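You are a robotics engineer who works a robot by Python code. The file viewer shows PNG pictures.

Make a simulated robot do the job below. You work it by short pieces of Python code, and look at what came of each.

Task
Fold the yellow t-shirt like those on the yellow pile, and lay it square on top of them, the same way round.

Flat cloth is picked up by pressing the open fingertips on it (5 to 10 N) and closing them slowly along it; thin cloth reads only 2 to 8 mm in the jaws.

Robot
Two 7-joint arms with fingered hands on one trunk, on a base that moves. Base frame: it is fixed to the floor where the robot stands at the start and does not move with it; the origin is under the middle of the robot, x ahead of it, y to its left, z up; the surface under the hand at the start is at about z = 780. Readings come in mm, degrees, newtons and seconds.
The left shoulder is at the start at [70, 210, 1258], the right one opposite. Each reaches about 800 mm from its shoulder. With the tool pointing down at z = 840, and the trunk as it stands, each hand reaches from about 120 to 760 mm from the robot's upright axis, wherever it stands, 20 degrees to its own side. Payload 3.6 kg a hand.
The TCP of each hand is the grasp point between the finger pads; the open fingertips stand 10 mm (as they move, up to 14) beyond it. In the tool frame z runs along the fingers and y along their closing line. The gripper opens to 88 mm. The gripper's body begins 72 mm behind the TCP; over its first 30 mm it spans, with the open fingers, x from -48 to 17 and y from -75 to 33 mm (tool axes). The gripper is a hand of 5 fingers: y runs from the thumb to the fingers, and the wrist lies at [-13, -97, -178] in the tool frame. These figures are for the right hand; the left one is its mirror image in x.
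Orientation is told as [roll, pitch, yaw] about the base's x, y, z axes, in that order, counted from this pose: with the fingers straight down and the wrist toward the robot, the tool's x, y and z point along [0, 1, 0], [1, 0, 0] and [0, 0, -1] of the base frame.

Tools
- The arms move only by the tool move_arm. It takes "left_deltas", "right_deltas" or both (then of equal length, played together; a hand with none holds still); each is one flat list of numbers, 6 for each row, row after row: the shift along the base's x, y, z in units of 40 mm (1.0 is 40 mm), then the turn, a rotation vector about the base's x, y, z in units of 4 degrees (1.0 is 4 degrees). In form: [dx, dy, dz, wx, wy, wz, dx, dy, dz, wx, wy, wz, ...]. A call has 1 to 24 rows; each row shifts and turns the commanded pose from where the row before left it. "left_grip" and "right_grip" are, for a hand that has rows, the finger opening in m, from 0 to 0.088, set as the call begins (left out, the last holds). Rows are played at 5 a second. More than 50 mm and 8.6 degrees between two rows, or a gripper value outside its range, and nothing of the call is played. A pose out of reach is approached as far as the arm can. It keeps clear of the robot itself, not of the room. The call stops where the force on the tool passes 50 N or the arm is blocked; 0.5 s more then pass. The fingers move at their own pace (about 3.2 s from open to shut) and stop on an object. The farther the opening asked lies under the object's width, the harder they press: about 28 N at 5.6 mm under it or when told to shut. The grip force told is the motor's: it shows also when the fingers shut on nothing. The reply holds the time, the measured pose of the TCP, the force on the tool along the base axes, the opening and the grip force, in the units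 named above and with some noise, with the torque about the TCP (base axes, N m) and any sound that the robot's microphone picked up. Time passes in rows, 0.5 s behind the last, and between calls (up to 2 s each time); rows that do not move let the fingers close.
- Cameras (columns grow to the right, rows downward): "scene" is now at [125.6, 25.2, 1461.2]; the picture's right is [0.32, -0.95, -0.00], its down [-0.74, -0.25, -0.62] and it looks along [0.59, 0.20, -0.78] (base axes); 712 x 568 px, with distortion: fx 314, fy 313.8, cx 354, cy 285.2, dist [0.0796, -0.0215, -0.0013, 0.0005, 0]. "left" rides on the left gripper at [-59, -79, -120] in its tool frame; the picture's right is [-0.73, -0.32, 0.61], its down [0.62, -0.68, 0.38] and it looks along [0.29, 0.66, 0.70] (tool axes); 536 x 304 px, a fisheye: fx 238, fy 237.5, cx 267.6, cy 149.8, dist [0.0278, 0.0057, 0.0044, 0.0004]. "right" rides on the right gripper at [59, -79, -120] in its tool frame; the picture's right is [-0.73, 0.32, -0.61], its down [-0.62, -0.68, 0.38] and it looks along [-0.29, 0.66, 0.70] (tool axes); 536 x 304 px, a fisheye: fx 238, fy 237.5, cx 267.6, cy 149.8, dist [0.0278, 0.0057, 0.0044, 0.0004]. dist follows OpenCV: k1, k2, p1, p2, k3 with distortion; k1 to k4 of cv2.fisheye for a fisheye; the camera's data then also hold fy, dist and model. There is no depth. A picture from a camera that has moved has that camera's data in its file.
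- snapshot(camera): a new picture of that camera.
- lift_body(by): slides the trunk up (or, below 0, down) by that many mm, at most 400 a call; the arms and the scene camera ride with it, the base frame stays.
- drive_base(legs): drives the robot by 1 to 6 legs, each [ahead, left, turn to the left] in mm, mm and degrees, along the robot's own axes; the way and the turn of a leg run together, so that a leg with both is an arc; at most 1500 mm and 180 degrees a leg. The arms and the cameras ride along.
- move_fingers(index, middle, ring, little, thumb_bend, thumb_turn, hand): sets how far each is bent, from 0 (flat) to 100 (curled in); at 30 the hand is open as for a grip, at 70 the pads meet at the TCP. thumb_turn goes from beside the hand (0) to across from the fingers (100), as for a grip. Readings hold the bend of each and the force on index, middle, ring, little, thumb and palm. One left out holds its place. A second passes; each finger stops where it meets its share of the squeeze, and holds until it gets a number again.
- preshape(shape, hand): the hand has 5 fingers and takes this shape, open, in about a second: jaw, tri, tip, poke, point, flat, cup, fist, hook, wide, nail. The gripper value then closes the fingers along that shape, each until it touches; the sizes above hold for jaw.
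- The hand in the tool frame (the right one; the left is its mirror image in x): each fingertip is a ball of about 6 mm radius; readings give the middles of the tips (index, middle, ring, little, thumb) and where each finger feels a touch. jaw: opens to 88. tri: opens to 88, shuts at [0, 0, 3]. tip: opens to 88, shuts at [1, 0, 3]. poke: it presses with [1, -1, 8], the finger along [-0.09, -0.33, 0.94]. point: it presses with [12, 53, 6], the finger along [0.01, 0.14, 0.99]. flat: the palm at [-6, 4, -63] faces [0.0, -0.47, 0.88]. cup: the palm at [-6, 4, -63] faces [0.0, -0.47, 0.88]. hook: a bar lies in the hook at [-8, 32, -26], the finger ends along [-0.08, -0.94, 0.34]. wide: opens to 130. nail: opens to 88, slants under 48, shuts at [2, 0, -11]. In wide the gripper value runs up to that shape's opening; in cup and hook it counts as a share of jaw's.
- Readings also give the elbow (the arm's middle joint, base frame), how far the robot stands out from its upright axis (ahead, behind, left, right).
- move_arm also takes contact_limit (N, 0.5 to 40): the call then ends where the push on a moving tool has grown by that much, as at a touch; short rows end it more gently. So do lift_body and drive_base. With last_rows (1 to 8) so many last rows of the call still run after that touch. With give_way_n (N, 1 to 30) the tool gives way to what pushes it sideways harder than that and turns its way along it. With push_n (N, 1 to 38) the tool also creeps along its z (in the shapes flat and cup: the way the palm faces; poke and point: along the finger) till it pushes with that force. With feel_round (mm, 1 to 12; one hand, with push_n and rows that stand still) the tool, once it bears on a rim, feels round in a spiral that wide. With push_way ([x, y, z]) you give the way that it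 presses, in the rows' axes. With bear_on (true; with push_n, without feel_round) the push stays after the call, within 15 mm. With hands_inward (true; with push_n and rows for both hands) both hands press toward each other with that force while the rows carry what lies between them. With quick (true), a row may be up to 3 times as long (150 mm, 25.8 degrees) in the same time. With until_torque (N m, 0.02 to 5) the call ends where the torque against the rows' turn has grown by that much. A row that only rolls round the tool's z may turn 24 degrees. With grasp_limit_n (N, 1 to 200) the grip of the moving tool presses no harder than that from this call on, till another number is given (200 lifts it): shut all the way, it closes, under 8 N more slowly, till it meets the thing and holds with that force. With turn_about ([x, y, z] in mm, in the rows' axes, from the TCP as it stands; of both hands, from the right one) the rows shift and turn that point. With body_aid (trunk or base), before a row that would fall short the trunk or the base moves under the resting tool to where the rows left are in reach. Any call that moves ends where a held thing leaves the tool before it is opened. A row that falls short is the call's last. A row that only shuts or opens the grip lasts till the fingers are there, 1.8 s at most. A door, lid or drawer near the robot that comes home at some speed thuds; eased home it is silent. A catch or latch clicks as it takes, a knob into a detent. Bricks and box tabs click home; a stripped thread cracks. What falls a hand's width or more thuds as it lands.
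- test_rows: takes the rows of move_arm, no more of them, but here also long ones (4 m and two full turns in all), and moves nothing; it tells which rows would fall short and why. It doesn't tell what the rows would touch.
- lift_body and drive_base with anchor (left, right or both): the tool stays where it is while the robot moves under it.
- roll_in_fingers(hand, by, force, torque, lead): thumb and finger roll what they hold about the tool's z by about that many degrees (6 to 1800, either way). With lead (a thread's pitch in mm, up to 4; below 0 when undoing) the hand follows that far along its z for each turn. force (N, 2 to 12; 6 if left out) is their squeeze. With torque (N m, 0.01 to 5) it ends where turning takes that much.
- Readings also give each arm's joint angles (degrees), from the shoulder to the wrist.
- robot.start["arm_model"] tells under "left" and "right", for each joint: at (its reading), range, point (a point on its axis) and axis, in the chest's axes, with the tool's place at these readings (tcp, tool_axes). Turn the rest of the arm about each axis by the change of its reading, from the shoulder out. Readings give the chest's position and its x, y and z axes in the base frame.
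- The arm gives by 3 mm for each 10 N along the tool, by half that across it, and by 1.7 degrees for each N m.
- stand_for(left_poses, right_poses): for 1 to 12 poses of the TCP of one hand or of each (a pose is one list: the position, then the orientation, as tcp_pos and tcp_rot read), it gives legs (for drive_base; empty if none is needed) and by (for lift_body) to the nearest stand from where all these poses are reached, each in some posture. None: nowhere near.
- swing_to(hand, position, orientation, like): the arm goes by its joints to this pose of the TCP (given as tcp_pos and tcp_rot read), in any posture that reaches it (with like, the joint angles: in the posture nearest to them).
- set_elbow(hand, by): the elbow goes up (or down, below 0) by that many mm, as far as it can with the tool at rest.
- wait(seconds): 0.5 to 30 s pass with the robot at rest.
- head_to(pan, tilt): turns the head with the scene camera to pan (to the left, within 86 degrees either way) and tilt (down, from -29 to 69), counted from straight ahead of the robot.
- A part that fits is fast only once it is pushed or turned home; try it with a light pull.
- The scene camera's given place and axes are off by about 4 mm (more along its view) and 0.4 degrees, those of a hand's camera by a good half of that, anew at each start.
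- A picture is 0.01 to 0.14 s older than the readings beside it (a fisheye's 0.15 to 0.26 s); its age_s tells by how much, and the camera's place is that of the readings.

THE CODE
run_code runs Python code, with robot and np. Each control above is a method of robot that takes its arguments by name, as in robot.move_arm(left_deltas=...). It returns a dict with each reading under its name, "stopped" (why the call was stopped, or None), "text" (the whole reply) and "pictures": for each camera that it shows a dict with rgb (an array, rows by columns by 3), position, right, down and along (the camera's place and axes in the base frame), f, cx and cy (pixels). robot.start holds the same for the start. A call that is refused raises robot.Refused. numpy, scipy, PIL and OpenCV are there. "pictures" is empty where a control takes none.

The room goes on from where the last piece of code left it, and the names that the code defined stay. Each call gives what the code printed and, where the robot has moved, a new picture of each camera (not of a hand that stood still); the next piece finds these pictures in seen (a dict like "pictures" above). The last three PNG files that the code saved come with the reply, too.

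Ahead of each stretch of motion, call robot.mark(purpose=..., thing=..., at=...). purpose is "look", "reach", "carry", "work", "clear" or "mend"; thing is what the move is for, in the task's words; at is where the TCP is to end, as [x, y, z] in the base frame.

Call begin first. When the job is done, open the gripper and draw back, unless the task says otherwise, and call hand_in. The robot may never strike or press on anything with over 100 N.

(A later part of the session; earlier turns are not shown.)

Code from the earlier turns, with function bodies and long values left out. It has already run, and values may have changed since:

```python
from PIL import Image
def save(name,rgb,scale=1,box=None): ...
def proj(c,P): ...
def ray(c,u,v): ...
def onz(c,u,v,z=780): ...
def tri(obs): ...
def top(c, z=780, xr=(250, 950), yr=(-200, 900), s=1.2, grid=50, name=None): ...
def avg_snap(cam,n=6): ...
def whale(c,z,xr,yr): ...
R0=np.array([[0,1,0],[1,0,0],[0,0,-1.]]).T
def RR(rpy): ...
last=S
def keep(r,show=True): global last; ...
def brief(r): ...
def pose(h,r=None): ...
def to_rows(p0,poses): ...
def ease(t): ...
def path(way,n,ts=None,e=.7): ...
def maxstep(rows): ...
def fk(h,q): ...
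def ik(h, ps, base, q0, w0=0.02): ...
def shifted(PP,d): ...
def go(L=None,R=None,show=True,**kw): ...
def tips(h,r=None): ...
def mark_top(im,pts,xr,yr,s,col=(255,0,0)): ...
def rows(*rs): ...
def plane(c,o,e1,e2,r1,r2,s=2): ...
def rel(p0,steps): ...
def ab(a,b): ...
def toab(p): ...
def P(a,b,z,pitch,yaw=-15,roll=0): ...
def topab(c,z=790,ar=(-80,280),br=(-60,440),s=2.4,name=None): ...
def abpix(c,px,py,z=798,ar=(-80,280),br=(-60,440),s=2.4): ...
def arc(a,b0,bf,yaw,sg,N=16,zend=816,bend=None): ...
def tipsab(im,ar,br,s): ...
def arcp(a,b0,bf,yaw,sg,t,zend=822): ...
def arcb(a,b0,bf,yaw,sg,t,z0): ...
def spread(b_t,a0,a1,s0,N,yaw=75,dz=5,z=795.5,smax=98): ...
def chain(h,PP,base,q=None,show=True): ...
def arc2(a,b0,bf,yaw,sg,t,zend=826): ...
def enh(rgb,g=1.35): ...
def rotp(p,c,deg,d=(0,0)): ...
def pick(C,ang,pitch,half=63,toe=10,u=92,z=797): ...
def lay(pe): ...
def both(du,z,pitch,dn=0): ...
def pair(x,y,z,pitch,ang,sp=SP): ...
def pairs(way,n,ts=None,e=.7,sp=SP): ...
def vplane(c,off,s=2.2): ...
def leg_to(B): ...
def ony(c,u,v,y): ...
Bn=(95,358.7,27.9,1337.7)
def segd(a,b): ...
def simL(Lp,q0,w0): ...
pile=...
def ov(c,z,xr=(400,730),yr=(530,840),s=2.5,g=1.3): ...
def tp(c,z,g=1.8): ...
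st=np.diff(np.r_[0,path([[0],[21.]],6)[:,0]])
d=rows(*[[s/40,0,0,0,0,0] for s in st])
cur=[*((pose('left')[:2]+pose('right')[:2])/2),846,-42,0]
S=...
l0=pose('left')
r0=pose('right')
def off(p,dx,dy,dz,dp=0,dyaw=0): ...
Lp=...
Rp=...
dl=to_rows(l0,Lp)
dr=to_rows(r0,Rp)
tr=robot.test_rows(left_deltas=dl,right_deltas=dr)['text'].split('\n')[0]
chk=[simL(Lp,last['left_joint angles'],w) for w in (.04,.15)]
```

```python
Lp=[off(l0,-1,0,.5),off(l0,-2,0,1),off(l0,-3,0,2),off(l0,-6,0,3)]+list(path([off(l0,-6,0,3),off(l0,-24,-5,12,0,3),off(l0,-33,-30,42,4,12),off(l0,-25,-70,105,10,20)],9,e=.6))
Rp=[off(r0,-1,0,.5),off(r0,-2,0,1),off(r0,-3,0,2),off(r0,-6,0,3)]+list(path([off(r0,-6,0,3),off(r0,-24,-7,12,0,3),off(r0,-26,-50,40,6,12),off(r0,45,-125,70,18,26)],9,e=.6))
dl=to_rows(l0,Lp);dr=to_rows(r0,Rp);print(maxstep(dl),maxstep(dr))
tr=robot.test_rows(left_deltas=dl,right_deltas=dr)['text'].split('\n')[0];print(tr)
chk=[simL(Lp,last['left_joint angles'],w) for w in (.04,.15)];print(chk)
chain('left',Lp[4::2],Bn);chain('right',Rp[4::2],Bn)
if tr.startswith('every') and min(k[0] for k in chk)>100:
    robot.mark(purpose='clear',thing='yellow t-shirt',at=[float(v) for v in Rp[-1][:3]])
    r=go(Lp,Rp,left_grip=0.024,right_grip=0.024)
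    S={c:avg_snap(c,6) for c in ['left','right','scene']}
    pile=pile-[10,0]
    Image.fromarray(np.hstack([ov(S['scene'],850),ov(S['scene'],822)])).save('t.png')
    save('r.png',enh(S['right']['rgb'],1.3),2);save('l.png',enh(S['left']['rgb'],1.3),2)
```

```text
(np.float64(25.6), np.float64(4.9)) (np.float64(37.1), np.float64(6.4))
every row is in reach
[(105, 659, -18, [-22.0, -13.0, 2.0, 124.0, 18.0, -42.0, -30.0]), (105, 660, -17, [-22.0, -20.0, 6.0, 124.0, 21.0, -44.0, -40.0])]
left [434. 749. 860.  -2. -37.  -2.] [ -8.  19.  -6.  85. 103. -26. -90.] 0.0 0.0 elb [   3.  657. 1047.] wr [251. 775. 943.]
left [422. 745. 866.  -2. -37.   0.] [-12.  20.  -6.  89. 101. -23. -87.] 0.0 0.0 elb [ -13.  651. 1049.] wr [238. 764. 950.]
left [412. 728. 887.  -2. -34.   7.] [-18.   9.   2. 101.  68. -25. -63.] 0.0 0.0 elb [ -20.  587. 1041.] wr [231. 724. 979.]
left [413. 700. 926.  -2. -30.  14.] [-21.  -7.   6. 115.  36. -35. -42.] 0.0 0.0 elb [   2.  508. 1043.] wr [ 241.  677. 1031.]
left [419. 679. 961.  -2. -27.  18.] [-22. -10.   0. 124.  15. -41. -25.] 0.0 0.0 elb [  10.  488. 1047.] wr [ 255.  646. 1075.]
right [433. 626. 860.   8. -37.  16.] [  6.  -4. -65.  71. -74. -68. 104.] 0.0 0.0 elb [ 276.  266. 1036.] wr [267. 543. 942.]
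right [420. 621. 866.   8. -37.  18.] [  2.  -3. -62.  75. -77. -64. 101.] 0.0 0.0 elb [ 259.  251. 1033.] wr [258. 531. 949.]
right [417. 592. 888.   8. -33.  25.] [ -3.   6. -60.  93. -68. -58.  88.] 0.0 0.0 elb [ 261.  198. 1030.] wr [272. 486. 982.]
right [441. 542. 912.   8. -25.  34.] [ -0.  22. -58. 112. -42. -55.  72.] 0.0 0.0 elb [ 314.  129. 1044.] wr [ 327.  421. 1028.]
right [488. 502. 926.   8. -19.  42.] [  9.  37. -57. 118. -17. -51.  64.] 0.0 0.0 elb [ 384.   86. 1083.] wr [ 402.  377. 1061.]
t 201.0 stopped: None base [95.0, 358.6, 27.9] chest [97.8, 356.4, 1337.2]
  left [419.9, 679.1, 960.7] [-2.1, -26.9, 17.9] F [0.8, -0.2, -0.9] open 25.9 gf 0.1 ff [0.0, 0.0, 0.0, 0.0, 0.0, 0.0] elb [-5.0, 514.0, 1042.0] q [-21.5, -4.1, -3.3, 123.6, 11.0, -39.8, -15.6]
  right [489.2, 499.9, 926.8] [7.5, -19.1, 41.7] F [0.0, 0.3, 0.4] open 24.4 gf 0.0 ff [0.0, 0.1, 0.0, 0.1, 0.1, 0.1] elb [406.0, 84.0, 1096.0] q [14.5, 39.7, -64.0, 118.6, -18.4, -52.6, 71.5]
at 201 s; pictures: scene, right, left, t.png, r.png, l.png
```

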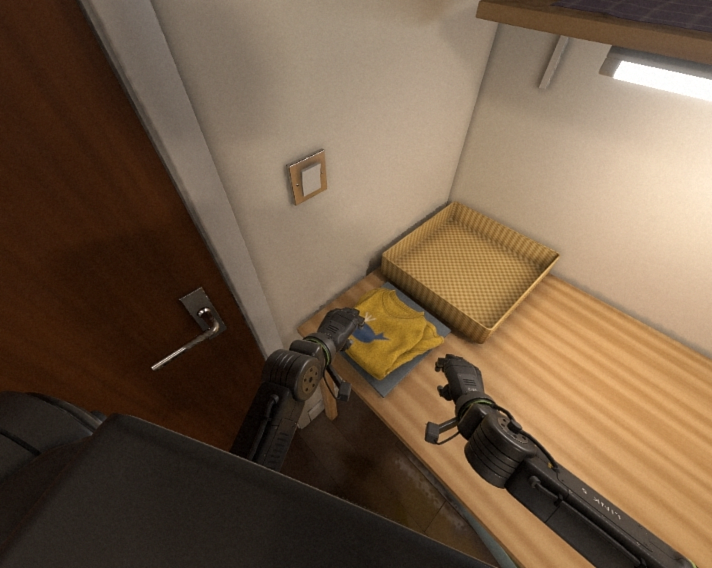

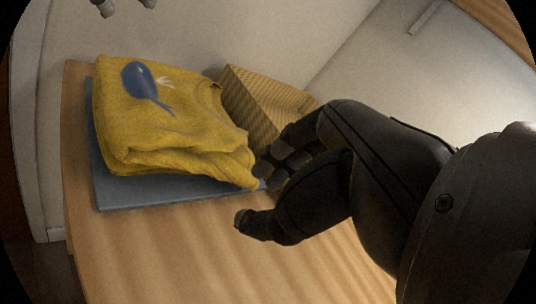

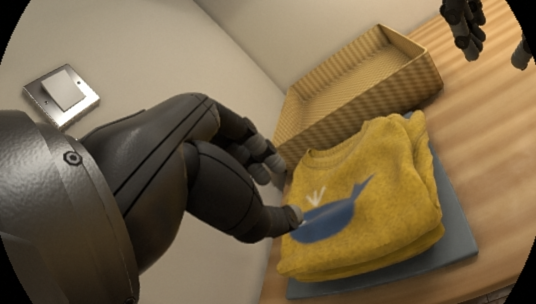

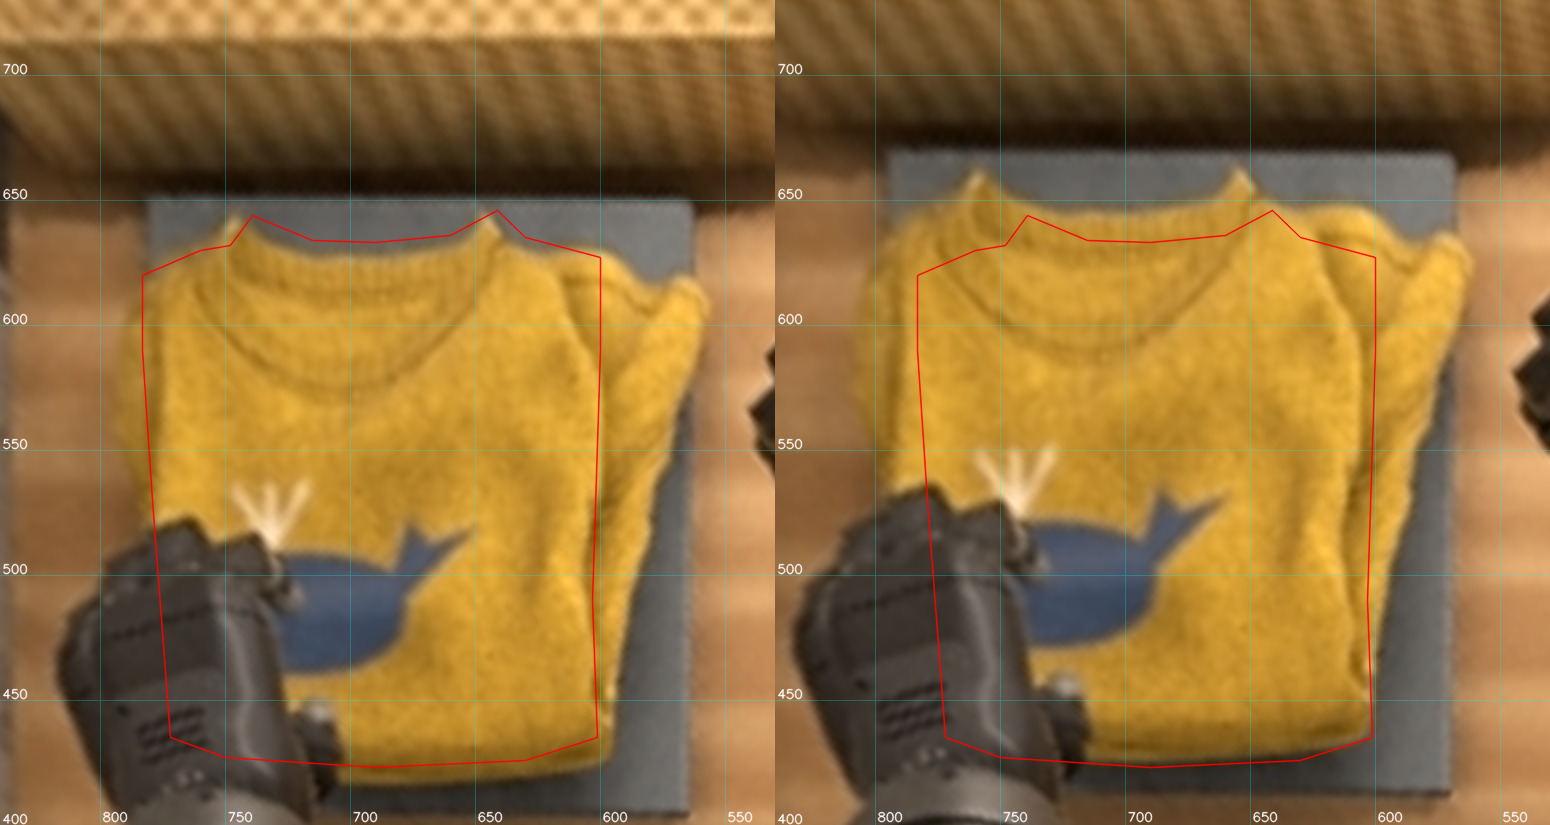

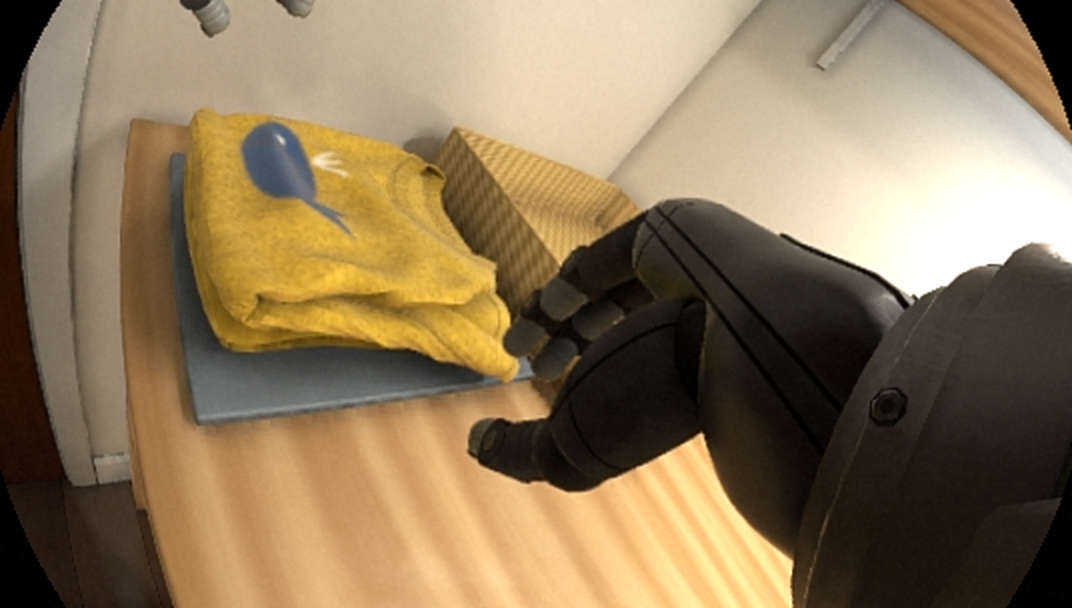

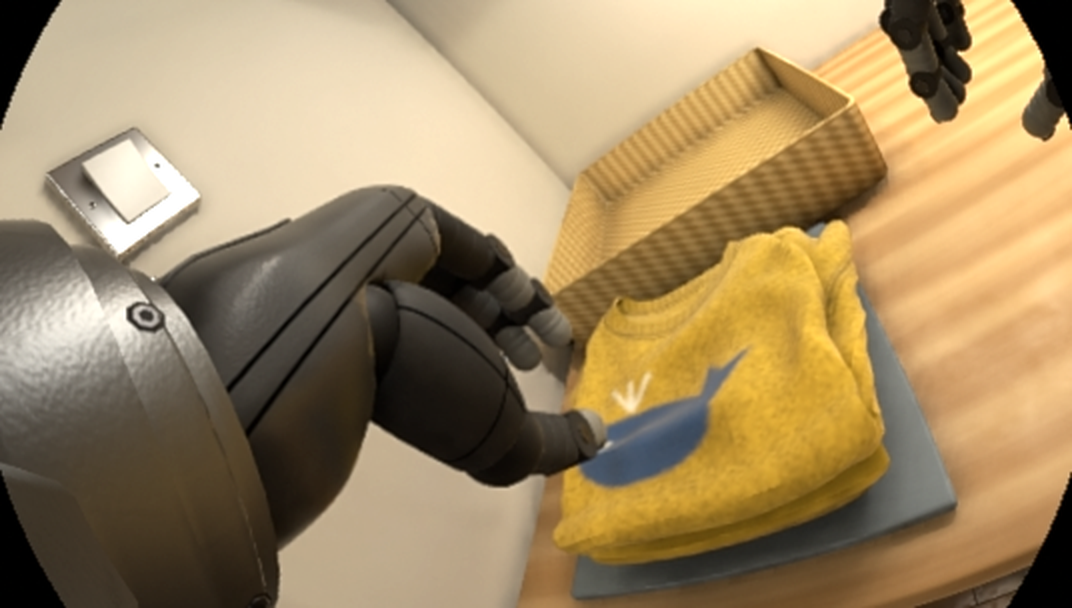

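```python
S={c:avg_snap(c,10) for c in ['left','right','scene']}
save('r.png',enh(S['right']['rgb'],1.3),6,(85,45,285,215))
save('l.png',enh(S['left']['rgb'],1.3),6,(265,95,485,304))
save('s.png',enh(S['scene']['rgb'],1.4),9,(340,280,460,395))
```

```text
at 201 s; pictures: r.png, l.png, s.png
```

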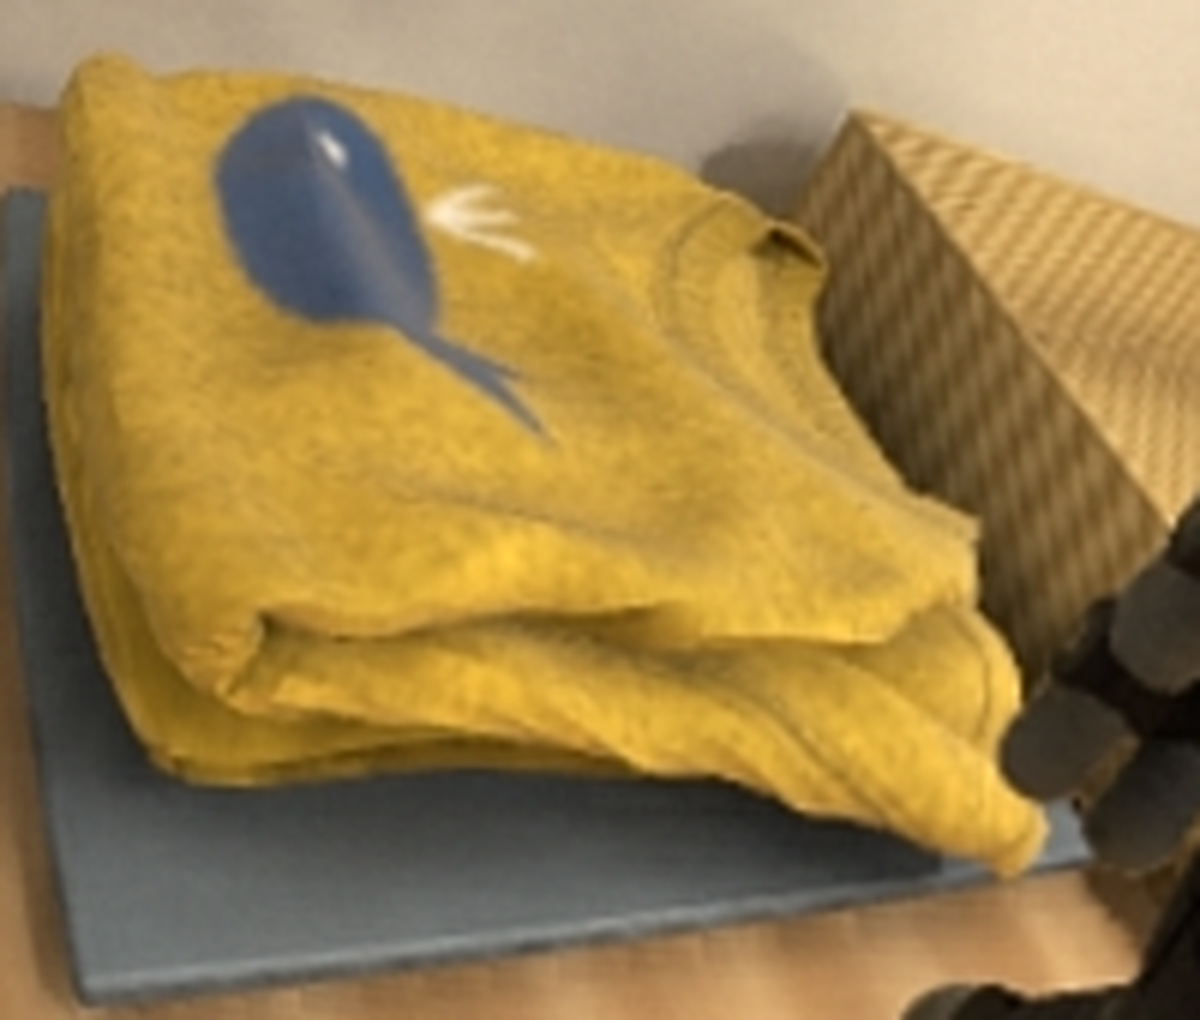

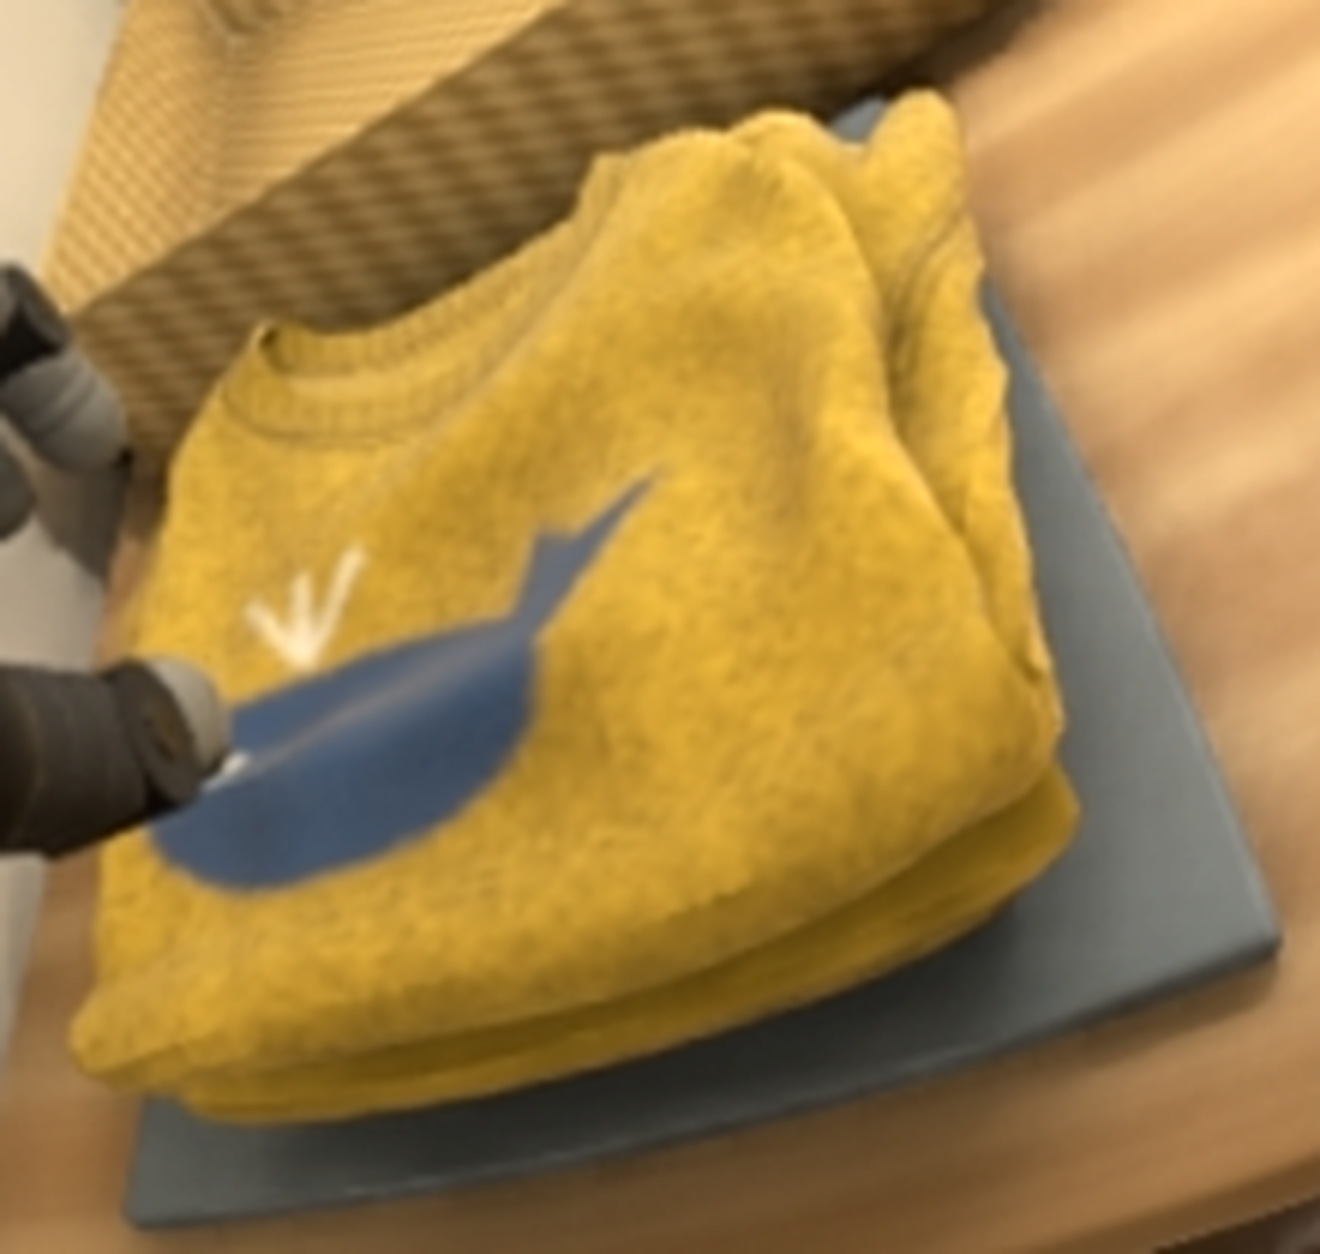

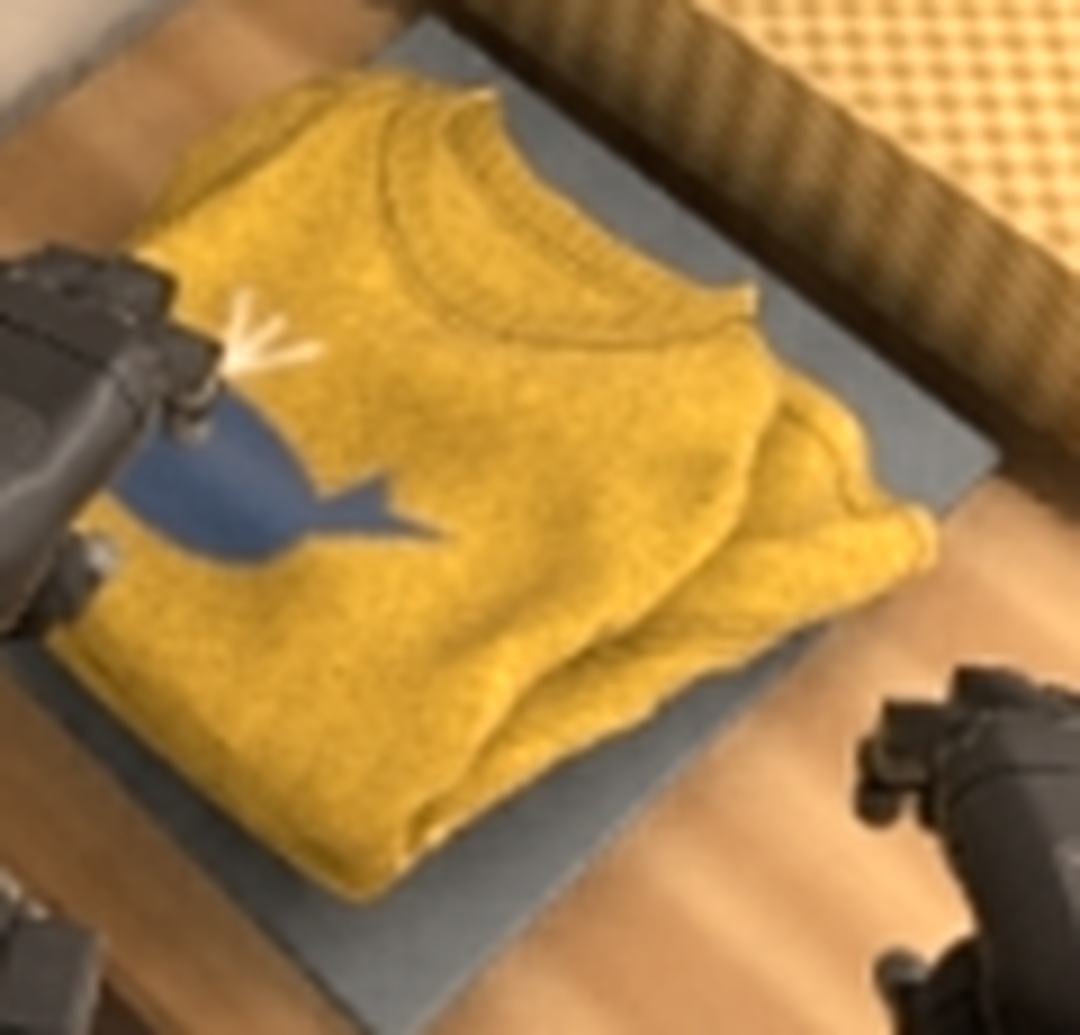

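```python
fr=lambda u,v:(S['right'],85+u/6-.5,45+v/6-.5)
fl=lambda u,v:(S['left'],265+u/6-.5,95+v/6-.5)
fs=lambda u,v:(S['scene'],340+u/9-.5,280+v/9-.5)
for nm,o in dict(tip=[fr(1030,835),fl(925,105),fs(925,535)],tail=[fr(552,438),fl(662,470),fs(445,537)],spout=[fr(432,212),fl(305,662),fs(228,368)],
   collarR=[fr(972,525),fl(602,160),fs(750,292)],collarL=[fr(800,235),fl(265,328),fs(492,95)],bump=[fr(795,805),fl(1003,380),fs(745,660)],
   hemloop=[fr(1005,660),fl(785,118),fs(850,420)],fold=[fr(262,615),fl(1035,665),fs(412,830)],matnear=[fr(85,992),fl(1278,935)],shoulderR=[fr(935,603),fl(735,140),fs(778,390)]).items():
    p,e=tri(o);print(nm,p.round(1),[x.tolist() for x in e])
```

```text
tip [625.5 566.7 825.4] [[3.3, -0.9], [-0.1, 2.0], [-0.5, 0.8]]
tail [510.  645.1 862.9] [[2.2, -0.8], [-1.5, 1.8], [0.3, 1.1]]
spout [506.9 726.5 857.9] [[2.4, -0.3], [-0.7, 1.3], [-0.3, 0.8]]
collarR [638.7 645.  850.2] [[2.9, -0.5], [0.0, 1.7], [-0.6, 0.6]]
collarL [623.8 740.4 866.2] [[4.5, 0.6], [0.1, 0.6], [-2.4, 0.9]]
bump [563.2 582.3 810.3] [[-2.1, 5.5], [-5.0, -6.4], [-2.0, 0.9]]
hemloop [625.6 600.4 845.2] [[3.8, 1.2], [-1.8, 0.9], [-1.4, 1.1]]
fold [441.7 595.8 864.2] [[1.7, -0.2], [-2.2, -0.5], [-0.3, 1.3]]
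matnear [418.5 572.9 799.3] [[1.1, -0.7], [0.8, 1.0]]
shoulderR [612.2 615.4 852.1] [[6.6, -0.6], [-2.6, 3.3], [-0.9, 2.4]]
at 201 s; pictures: none, as the robot has not moved
```

```python
l0=pose('left');r0=pose('right')
def rfing(y,z,pitch=-8,yaw=87,x=596):
    # TCP pose that puts the open right middle fingertip at (x,y,z)
    Rm=RR([0,pitch,yaw]).as_matrix()@R0
    return np.array([*(np.array([x,y,z])-Rm@[-9,50,3]),0,pitch,yaw])
Lp=path([l0,[495,688,925,-1,-10,13],[532,692,868,0,-1,10]],12)
Rp=path([r0,[555,485,885,3,-12,70],rfing(543,824)],12)
push=[rfing(*p) for p in path([[543,824],[570,825],[588,834],[606,842]],10,e=.5)]
dl=to_rows(l0,Lp);dr=to_rows(r0,Rp);print(maxstep(dl),maxstep(dr))
Lpin=np.array([532,692,848,0,-1,10.])
t=robot.test_rows(left_deltas=to_rows(l0,list(Lp)+[Lpin]*10),right_deltas=to_rows(r0,list(Rp)+push))['text'];print(t)
print([simL(list(Lp)+[Lpin],last['left_joint angles'],w) for w in (.04,.15)])
chain('left',list(Lp[3::4])+[Lpin],Bn);chain('right',list(Rp[3::4])+push[-1:],Bn)
```

```text
(np.float64(17.5), np.float64(3.6)) (np.float64(16.7), np.float64(5.8))
every row is in reach
left fingertips at the last pose, as now bent (base frame): [[550.0, 690.0, 845.0], [548.0, 704.0, 845.0], [545.0, 717.0, 848.0], [545.0, 731.0, 858.0], [513.0, 689.0, 846.0]]
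right fingertips at the last pose, as now bent (base frame): [[580.0, 577.0, 837.0], [594.0, 576.0, 837.0], [608.0, 575.0, 840.0], [621.0, 575.0, 851.0], [583.0, 540.0, 832.0]]
[(187, 627, -42, [13.0, 3.0, -18.0, 79.0, 8.0, -53.0, -1.0]), (196, 587, -42, [12.0, -6.0, -6.0, 79.0, 3.0, -54.0, -13.0])]
left [467. 685. 943.  -1. -16.  15.] [ -8.  -2.  -7. 114.   6. -54.  -8.] 0.0 0.0 elb [  56.  560. 1030.] wr [ 324.  664. 1086.]
left [515. 690. 902.  -1.  -5.  11.] [  7.   0. -12.  95.   6. -60.  -4.] 0.0 0.0 elb [ 122.  604. 1037.] wr [ 402.  682. 1071.]
left [532. 692. 868.   0.  -1.  10.] [ 13.   2. -16.  83.   7. -57.  -2.] 0.0 0.0 elb [ 146.  623. 1046.] wr [ 431.  687. 1044.]
left [532. 692. 848.   0.  -1.  10.] [ 14.   4. -19.  79.   8. -53.  -0.] 0.0 0.0 elb [ 145.  632. 1047.] wr [ 431.  687. 1024.]
right [531. 488. 906.   5. -15.  59.] [ 31.  47. -74. 109.   3. -33.  58.] 0.0 0.0 elb [ 464.   79. 1146.] wr [ 483.  356. 1052.]
right [572. 486. 859.   1. -10.  79.] [  60.   42. -110.   88.   18.   -7.   53.] 0.0 0.0 elb [ 530.  140. 1207.] wr [ 564.  360. 1017.]
right [584. 494. 820.   0.  -8.  87.] [  63.   33. -120.   73.   16.    5.   56.] 0.0 0.0 elb [ 534.  188. 1202.] wr [591. 372. 983.]
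right [584. 557. 838.   0.  -8.  87.] [  68.   23. -124.   68.   18.    3.   62.] 0.0 0.0 elb [ 538.  242. 1214.] wr [ 591.  435. 1001.]
at 201 s; pictures: scene
```

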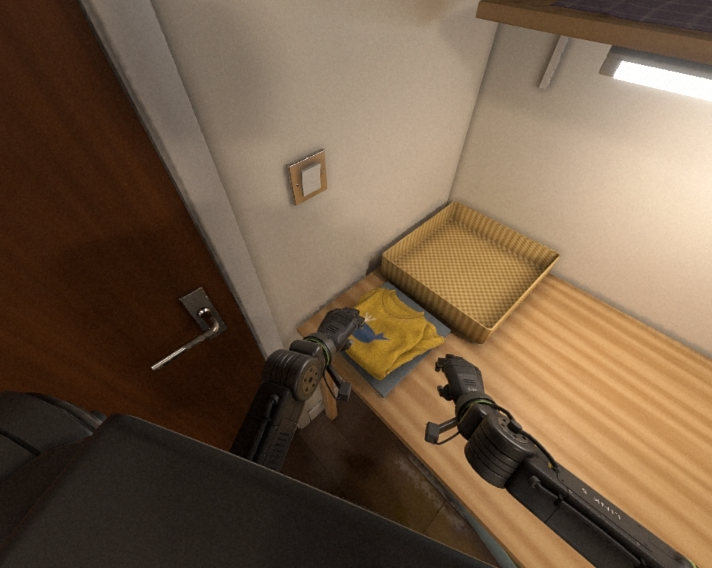

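```python
def rfing(y,z,pitch=-3,yaw=84,x=596):
    Rm=RR([0,pitch,yaw]).as_matrix()@R0
    return np.array([*(np.array([x,y,z])-Rm@[-9,50,3]),0,pitch,yaw])
Lp=path([l0,[497,688,925,-1,-10,13],[530,692,880,0,-2,10],[532,692,853,0,-1,10]],15,ts=[0,.4,.72,1])
Rp=path([r0,[555,485,885,3,-10,68],rfing(545,824)],15)
robot.mark(purpose='reach',thing='yellow t-shirt',at=[float(v) for v in Rp[-1][:3]])
r=go(Lp,Rp,left_grip=0.088,right_grip=0.088)
for h in ['left','right']: print(h,tips(h).round(1).tolist())
S={c:avg_snap(c,5) for c in ['left','right','scene']}
save('r.png',enh(S['right']['rgb'],1.3),2);save('l.png',enh(S['left']['rgb'],1.3),2)
```

```text
t 205.4 stopped: None base [95.1, 358.6, 27.9] chest [99.7, 357.3, 1338.1]
  left [532.0, 691.4, 853.5] [0.1, -1.2, 9.9] F [-0.3, -0.4, 0.6] open 82.1 gf 0.1 ff [0.0, 0.0, 0.0, 0.1, 0.0, 0.1] elb [137.0, 680.0, 1059.0] q [18.3, 13.6, -32.9, 81.0, 12.2, -52.2, 13.9]
  right [581.0, 497.0, 823.9] [-0.1, -2.8, 84.0] F [-0.2, 0.8, 0.7] open 81.4 gf 0.0 ff [0.0, 0.0, 0.0, 0.0, 0.1, 0.0] elb [539.0, 197.0, 1214.0] q [66.5, 31.2, -122.2, 76.9, 52.2, -4.1, 24.1]
left [[580.2, 694.7, 850.9], [579.7, 709.4, 852.2], [577.7, 722.6, 854.8], [572.8, 735.1, 870.6], [483.2, 682.6, 851.6]]
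right [[581.4, 546.3, 824.9], [595.2, 545.7, 823.6], [609.2, 544.4, 825.2], [622.2, 540.6, 842.1], [576.1, 447.9, 820.8]]
at 206 s; pictures: scene, right, left, r.png, l.png
```

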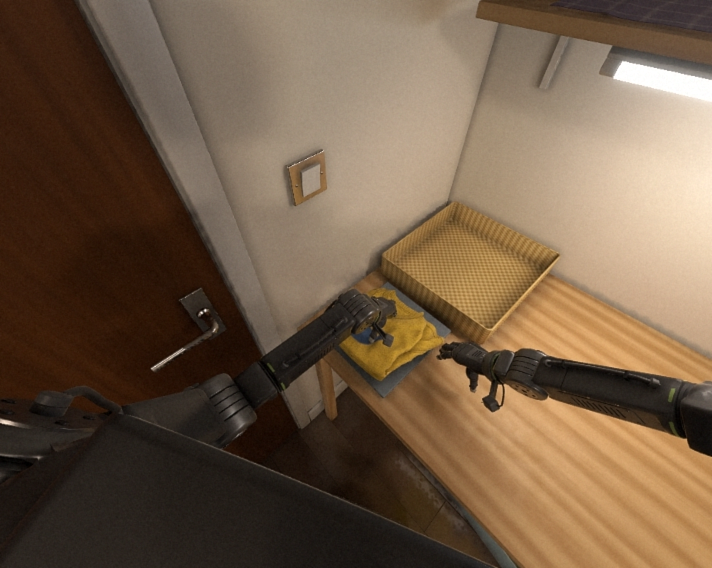

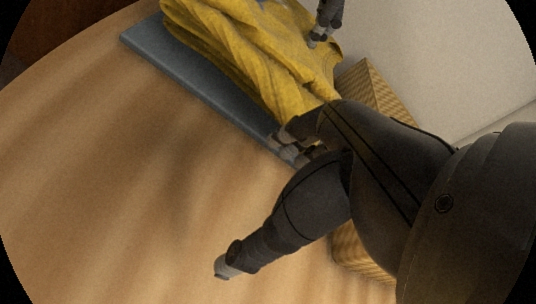

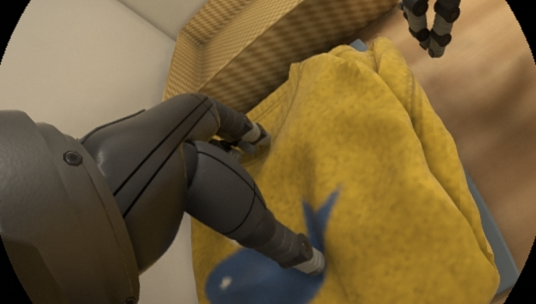

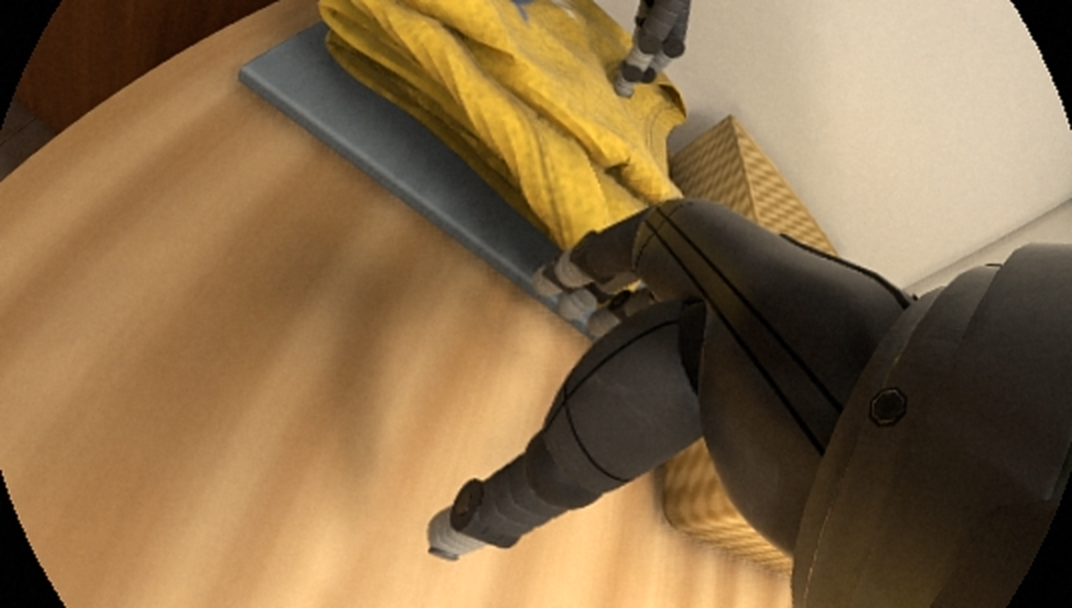

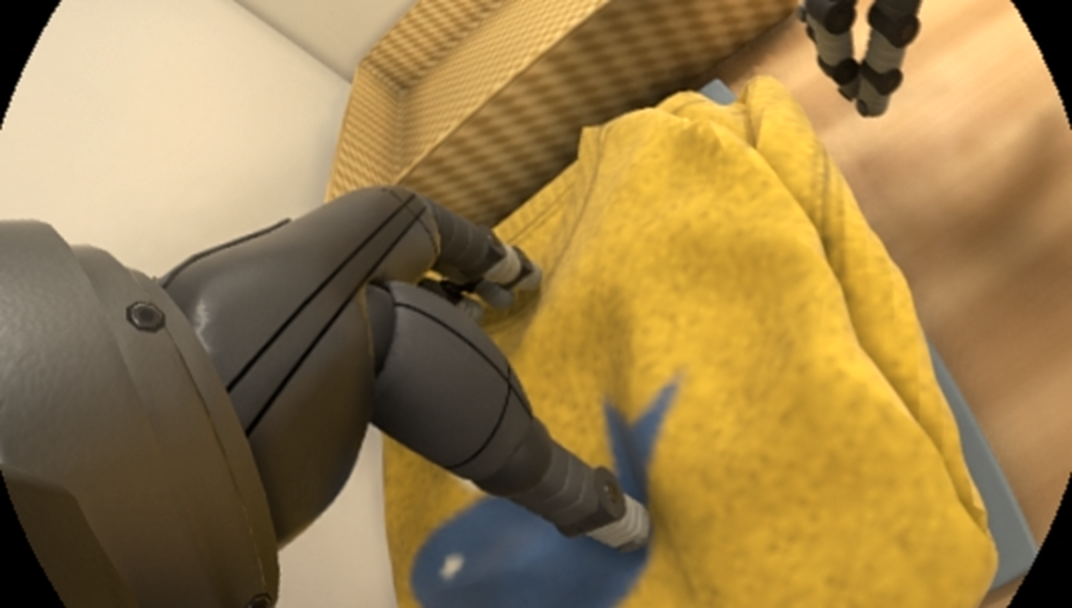

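```python
robot.mark(purpose='work',thing='yellow t-shirt',at=[float(v) for v in rfing(606,842)[:3]])
r=keep(robot.move_arm(left_deltas=rows([0,0,-.07,0,0,0],[0,0,-.06,0,0,0],*[[0]*6]*3),push_n=3.5,bear_on=True))
push=[rfing(*p) for p in path([[545,824],[562,819],[578,824],[591,835],[606,842]],12,e=.4)]
r=go(None,push)
for h in ['left','right']: print(h,tips(h).round(1).tolist())
S={c:avg_snap(c,5) for c in ['left','right','scene']}
save('r.png',enh(S['right']['rgb'],1.3),2);save('l.png',enh(S['left']['rgb'],1.3),2)
Image.fromarray(np.hstack([ov(S['scene'],855),ov(S['scene'],830)])).save('t.png')
```

```text
t 207.8 stopped: None base [95.1, 358.6, 27.9] chest [99.4, 357.1, 1338.1]
  left [531.3, 691.6, 847.3] [0.1, -1.1, 9.9] F [1.0, 0.1, 2.7] open 79.9 gf 0.2 ff [0.0, 0.0, 0.0, 0.1, 0.0, 0.0] elb [137.0, 679.0, 1059.0] q [18.2, 13.3, -33.0, 79.7, 12.2, -51.1, 13.7]
  right [581.0, 497.0, 823.9] [-0.1, -2.8, 84.0] F [0.1, 0.5, 0.9] open 81.4 gf 0.1 ff [0.0, 0.0, 0.0, 0.0, 0.0, 0.0] elb [539.0, 197.0, 1214.0] q [66.5, 31.2, -122.2, 76.8, 52.3, -4.1, 24.1]
t 210.9 stopped: None base [95.1, 358.6, 27.9] chest [98.8, 357.2, 1338.1]
  left [531.5, 691.9, 846.8] [0.1, -1.2, 9.9] F [-1.2, 0.2, 3.7] open 75.5 gf 0.1 ff [0.0, 0.0, 0.1, 0.0, 0.0, 0.1] elb [138.0, 679.0, 1059.0] q [18.3, 13.3, -33.0, 79.4, 12.2, -50.9, 13.7]
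  right [581.5, 558.2, 842.5] [0.3, -3.1, 84.0] F [0.3, -0.9, 0.5] open 81.4 gf 0.0 ff [0.0, 0.1, 0.0, 0.0, 0.1, 0.1] elb [541.0, 256.0, 1231.0] q [72.2, 20.7, -128.4, 71.2, 58.9, -3.1, 28.6]
left [[581.7, 695.3, 845.2], [579.0, 709.5, 844.3], [577.2, 723.1, 848.1], [572.3, 735.6, 863.9], [484.2, 684.3, 843.9]]
right [[581.9, 607.5, 843.8], [595.6, 606.9, 842.4], [609.7, 605.6, 843.9], [622.8, 601.7, 860.7], [576.6, 509.1, 839.1]]
at 212 s; pictures: scene, right, left, r.png, l.png, t.png
```

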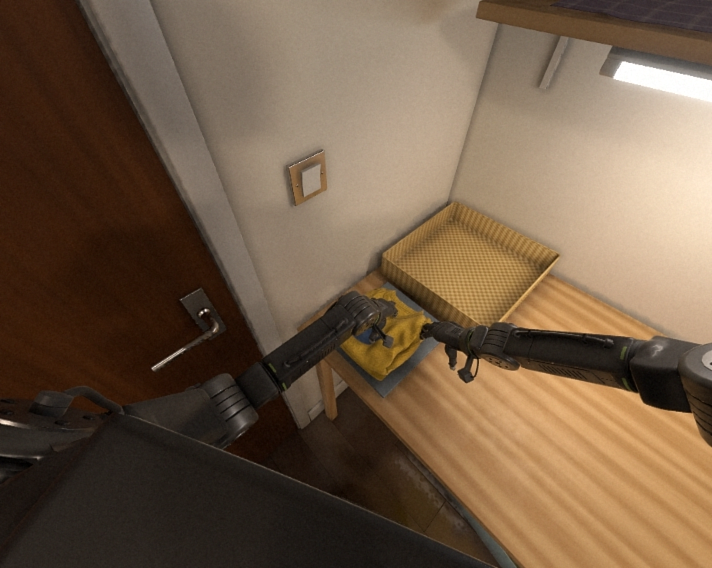

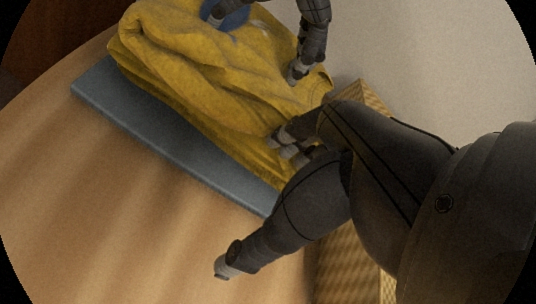

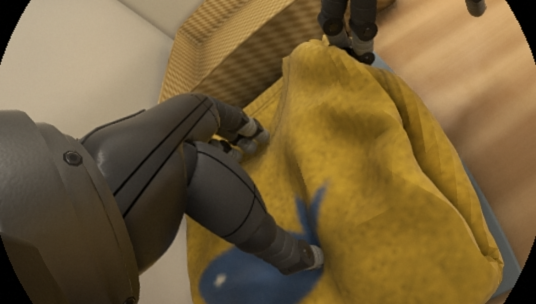

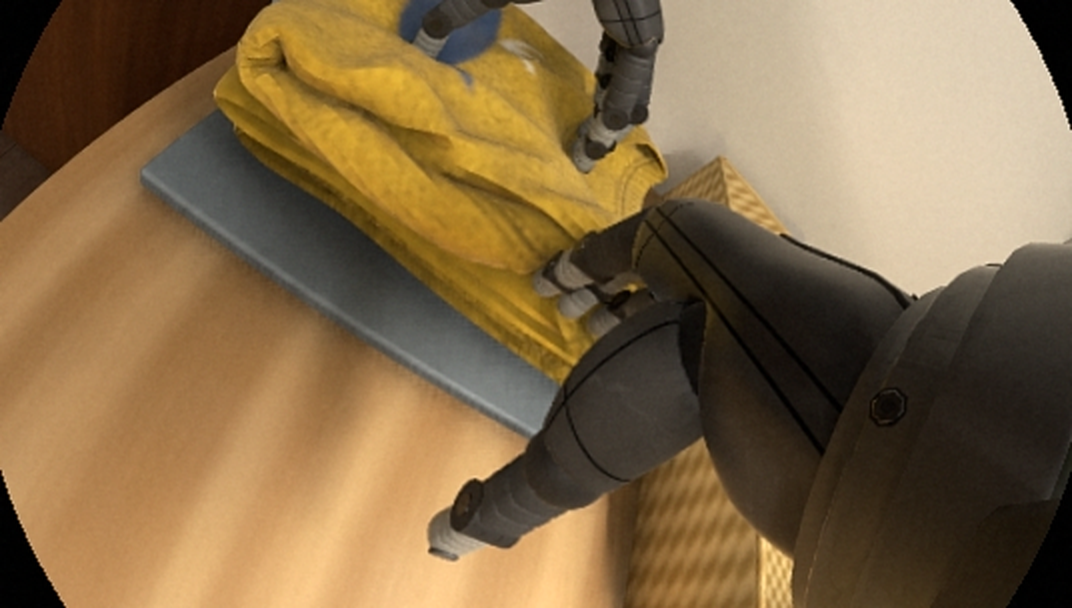

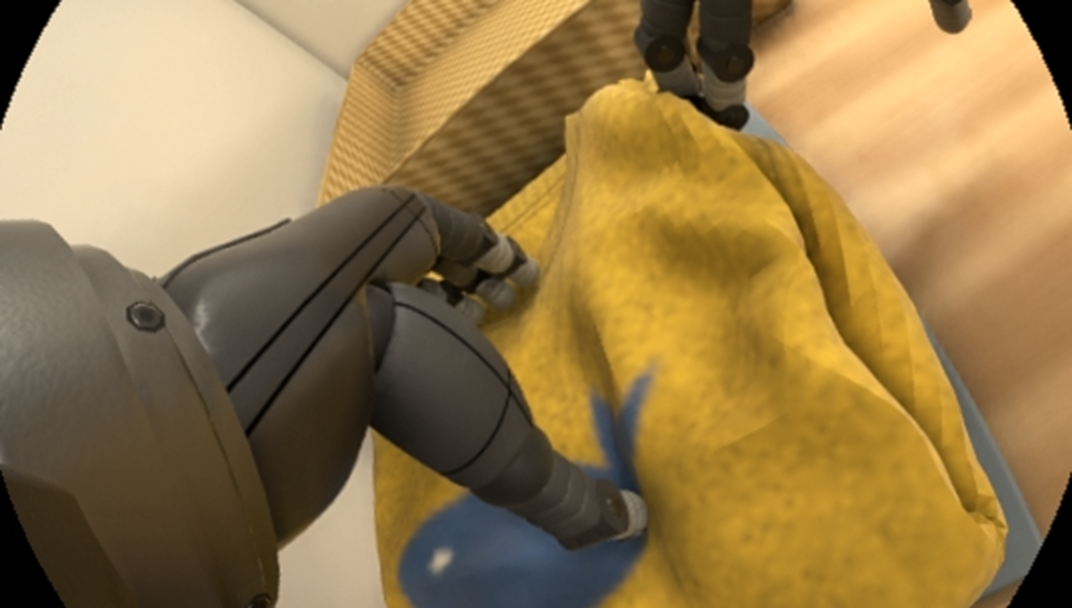

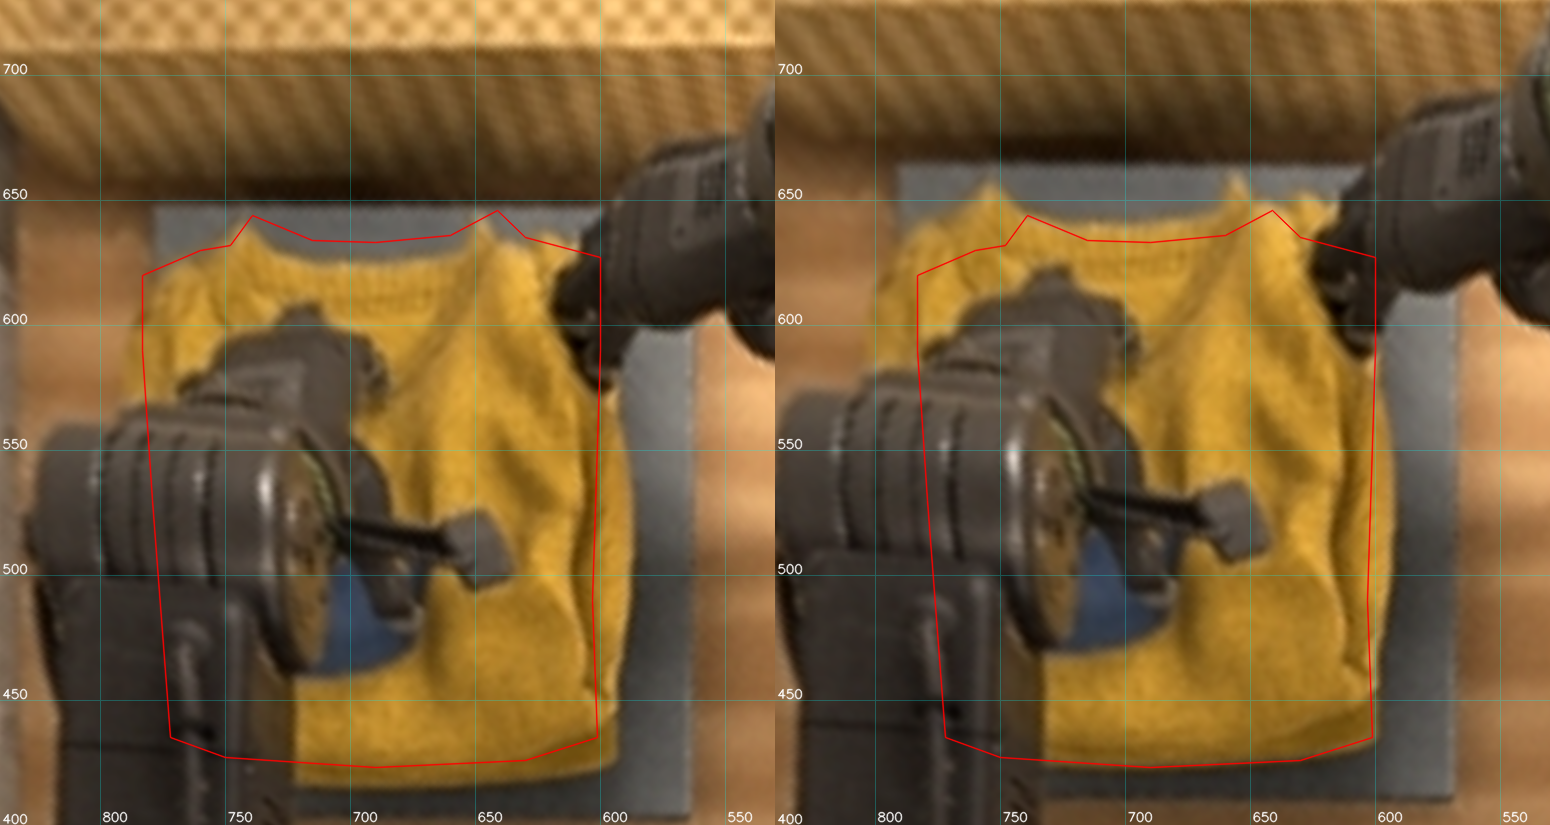

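```python
l0=pose('left');r0=pose('right')
Lp=path([l0,off(l0,0,0,30),off(l0,-40,-5,85,-10,3),off(l0,-112,-12,125,-24,8)],11)
Rp=path([r0,off(r0,0,-14,8),off(r0,-5,-30,45,-3,-6),off(r0,-25,-45,85,-8,-20)],11)
dl=to_rows(l0,Lp);dr=to_rows(r0,Rp);print(maxstep(dl),maxstep(dr))
tr=robot.test_rows(left_deltas=dl,right_deltas=dr)['text'].split('\n')[0];print(tr)
chk=[simL(Lp,last['left_joint angles'],w) for w in (.04,.15)];print(chk)
if tr.startswith('every') and min(k[0] for k in chk)>110:
    robot.mark(purpose='clear',thing='yellow t-shirt',at=[float(v) for v in Rp[-1][:3]])
    r=go(Lp,Rp)
    S={c:avg_snap(c,8) for c in ['left','right','scene']}
    save('r.png',enh(S['right']['rgb'],1.3),2);save('l.png',enh(S['left']['rgb'],1.3),2)
    Image.fromarray(np.hstack([ov(S['scene'],858),ov(S['scene'],835)])).save('t.png')
```

```text
(np.float64(29.0), np.float64(4.9)) (np.float64(17.2), np.float64(4.3))
every row is in reach
[(145, 692, -46, [-14.0, 23.0, -22.0, 126.0, -12.0, -46.0, 30.0]), (150, 688, -45, [-15.0, 21.0, -21.0, 126.0, -11.0, -45.0, 28.0])]
t 216.5 stopped: None base [95.1, 358.6, 27.9] chest [98.1, 356.6, 1338.1]
  left [419.2, 679.9, 971.7] [0.0, -24.9, 17.8] F [1.2, -0.7, -0.4] open 80.7 gf 0.0 ff [0.0, 0.0, 0.0, 0.1, 0.0, 0.1] elb [-31.0, 647.0, 1053.0] q [-14.5, 22.2, -21.2, 126.0, -10.5, -45.8, 28.1]
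  right [556.7, 512.4, 927.2] [0.2, -11.0, 64.1] F [0.4, 0.8, -0.5] open 81.4 gf 0.1 ff [0.0, 0.1, 0.0, 0.1, 0.0, 0.1] elb [504.0, 113.0, 1178.0] q [47.3, 44.8, -85.5, 106.4, 15.3, -36.5, 52.6]
at 218 s; pictures: scene, right, left, r.png, l.png, t.png
```

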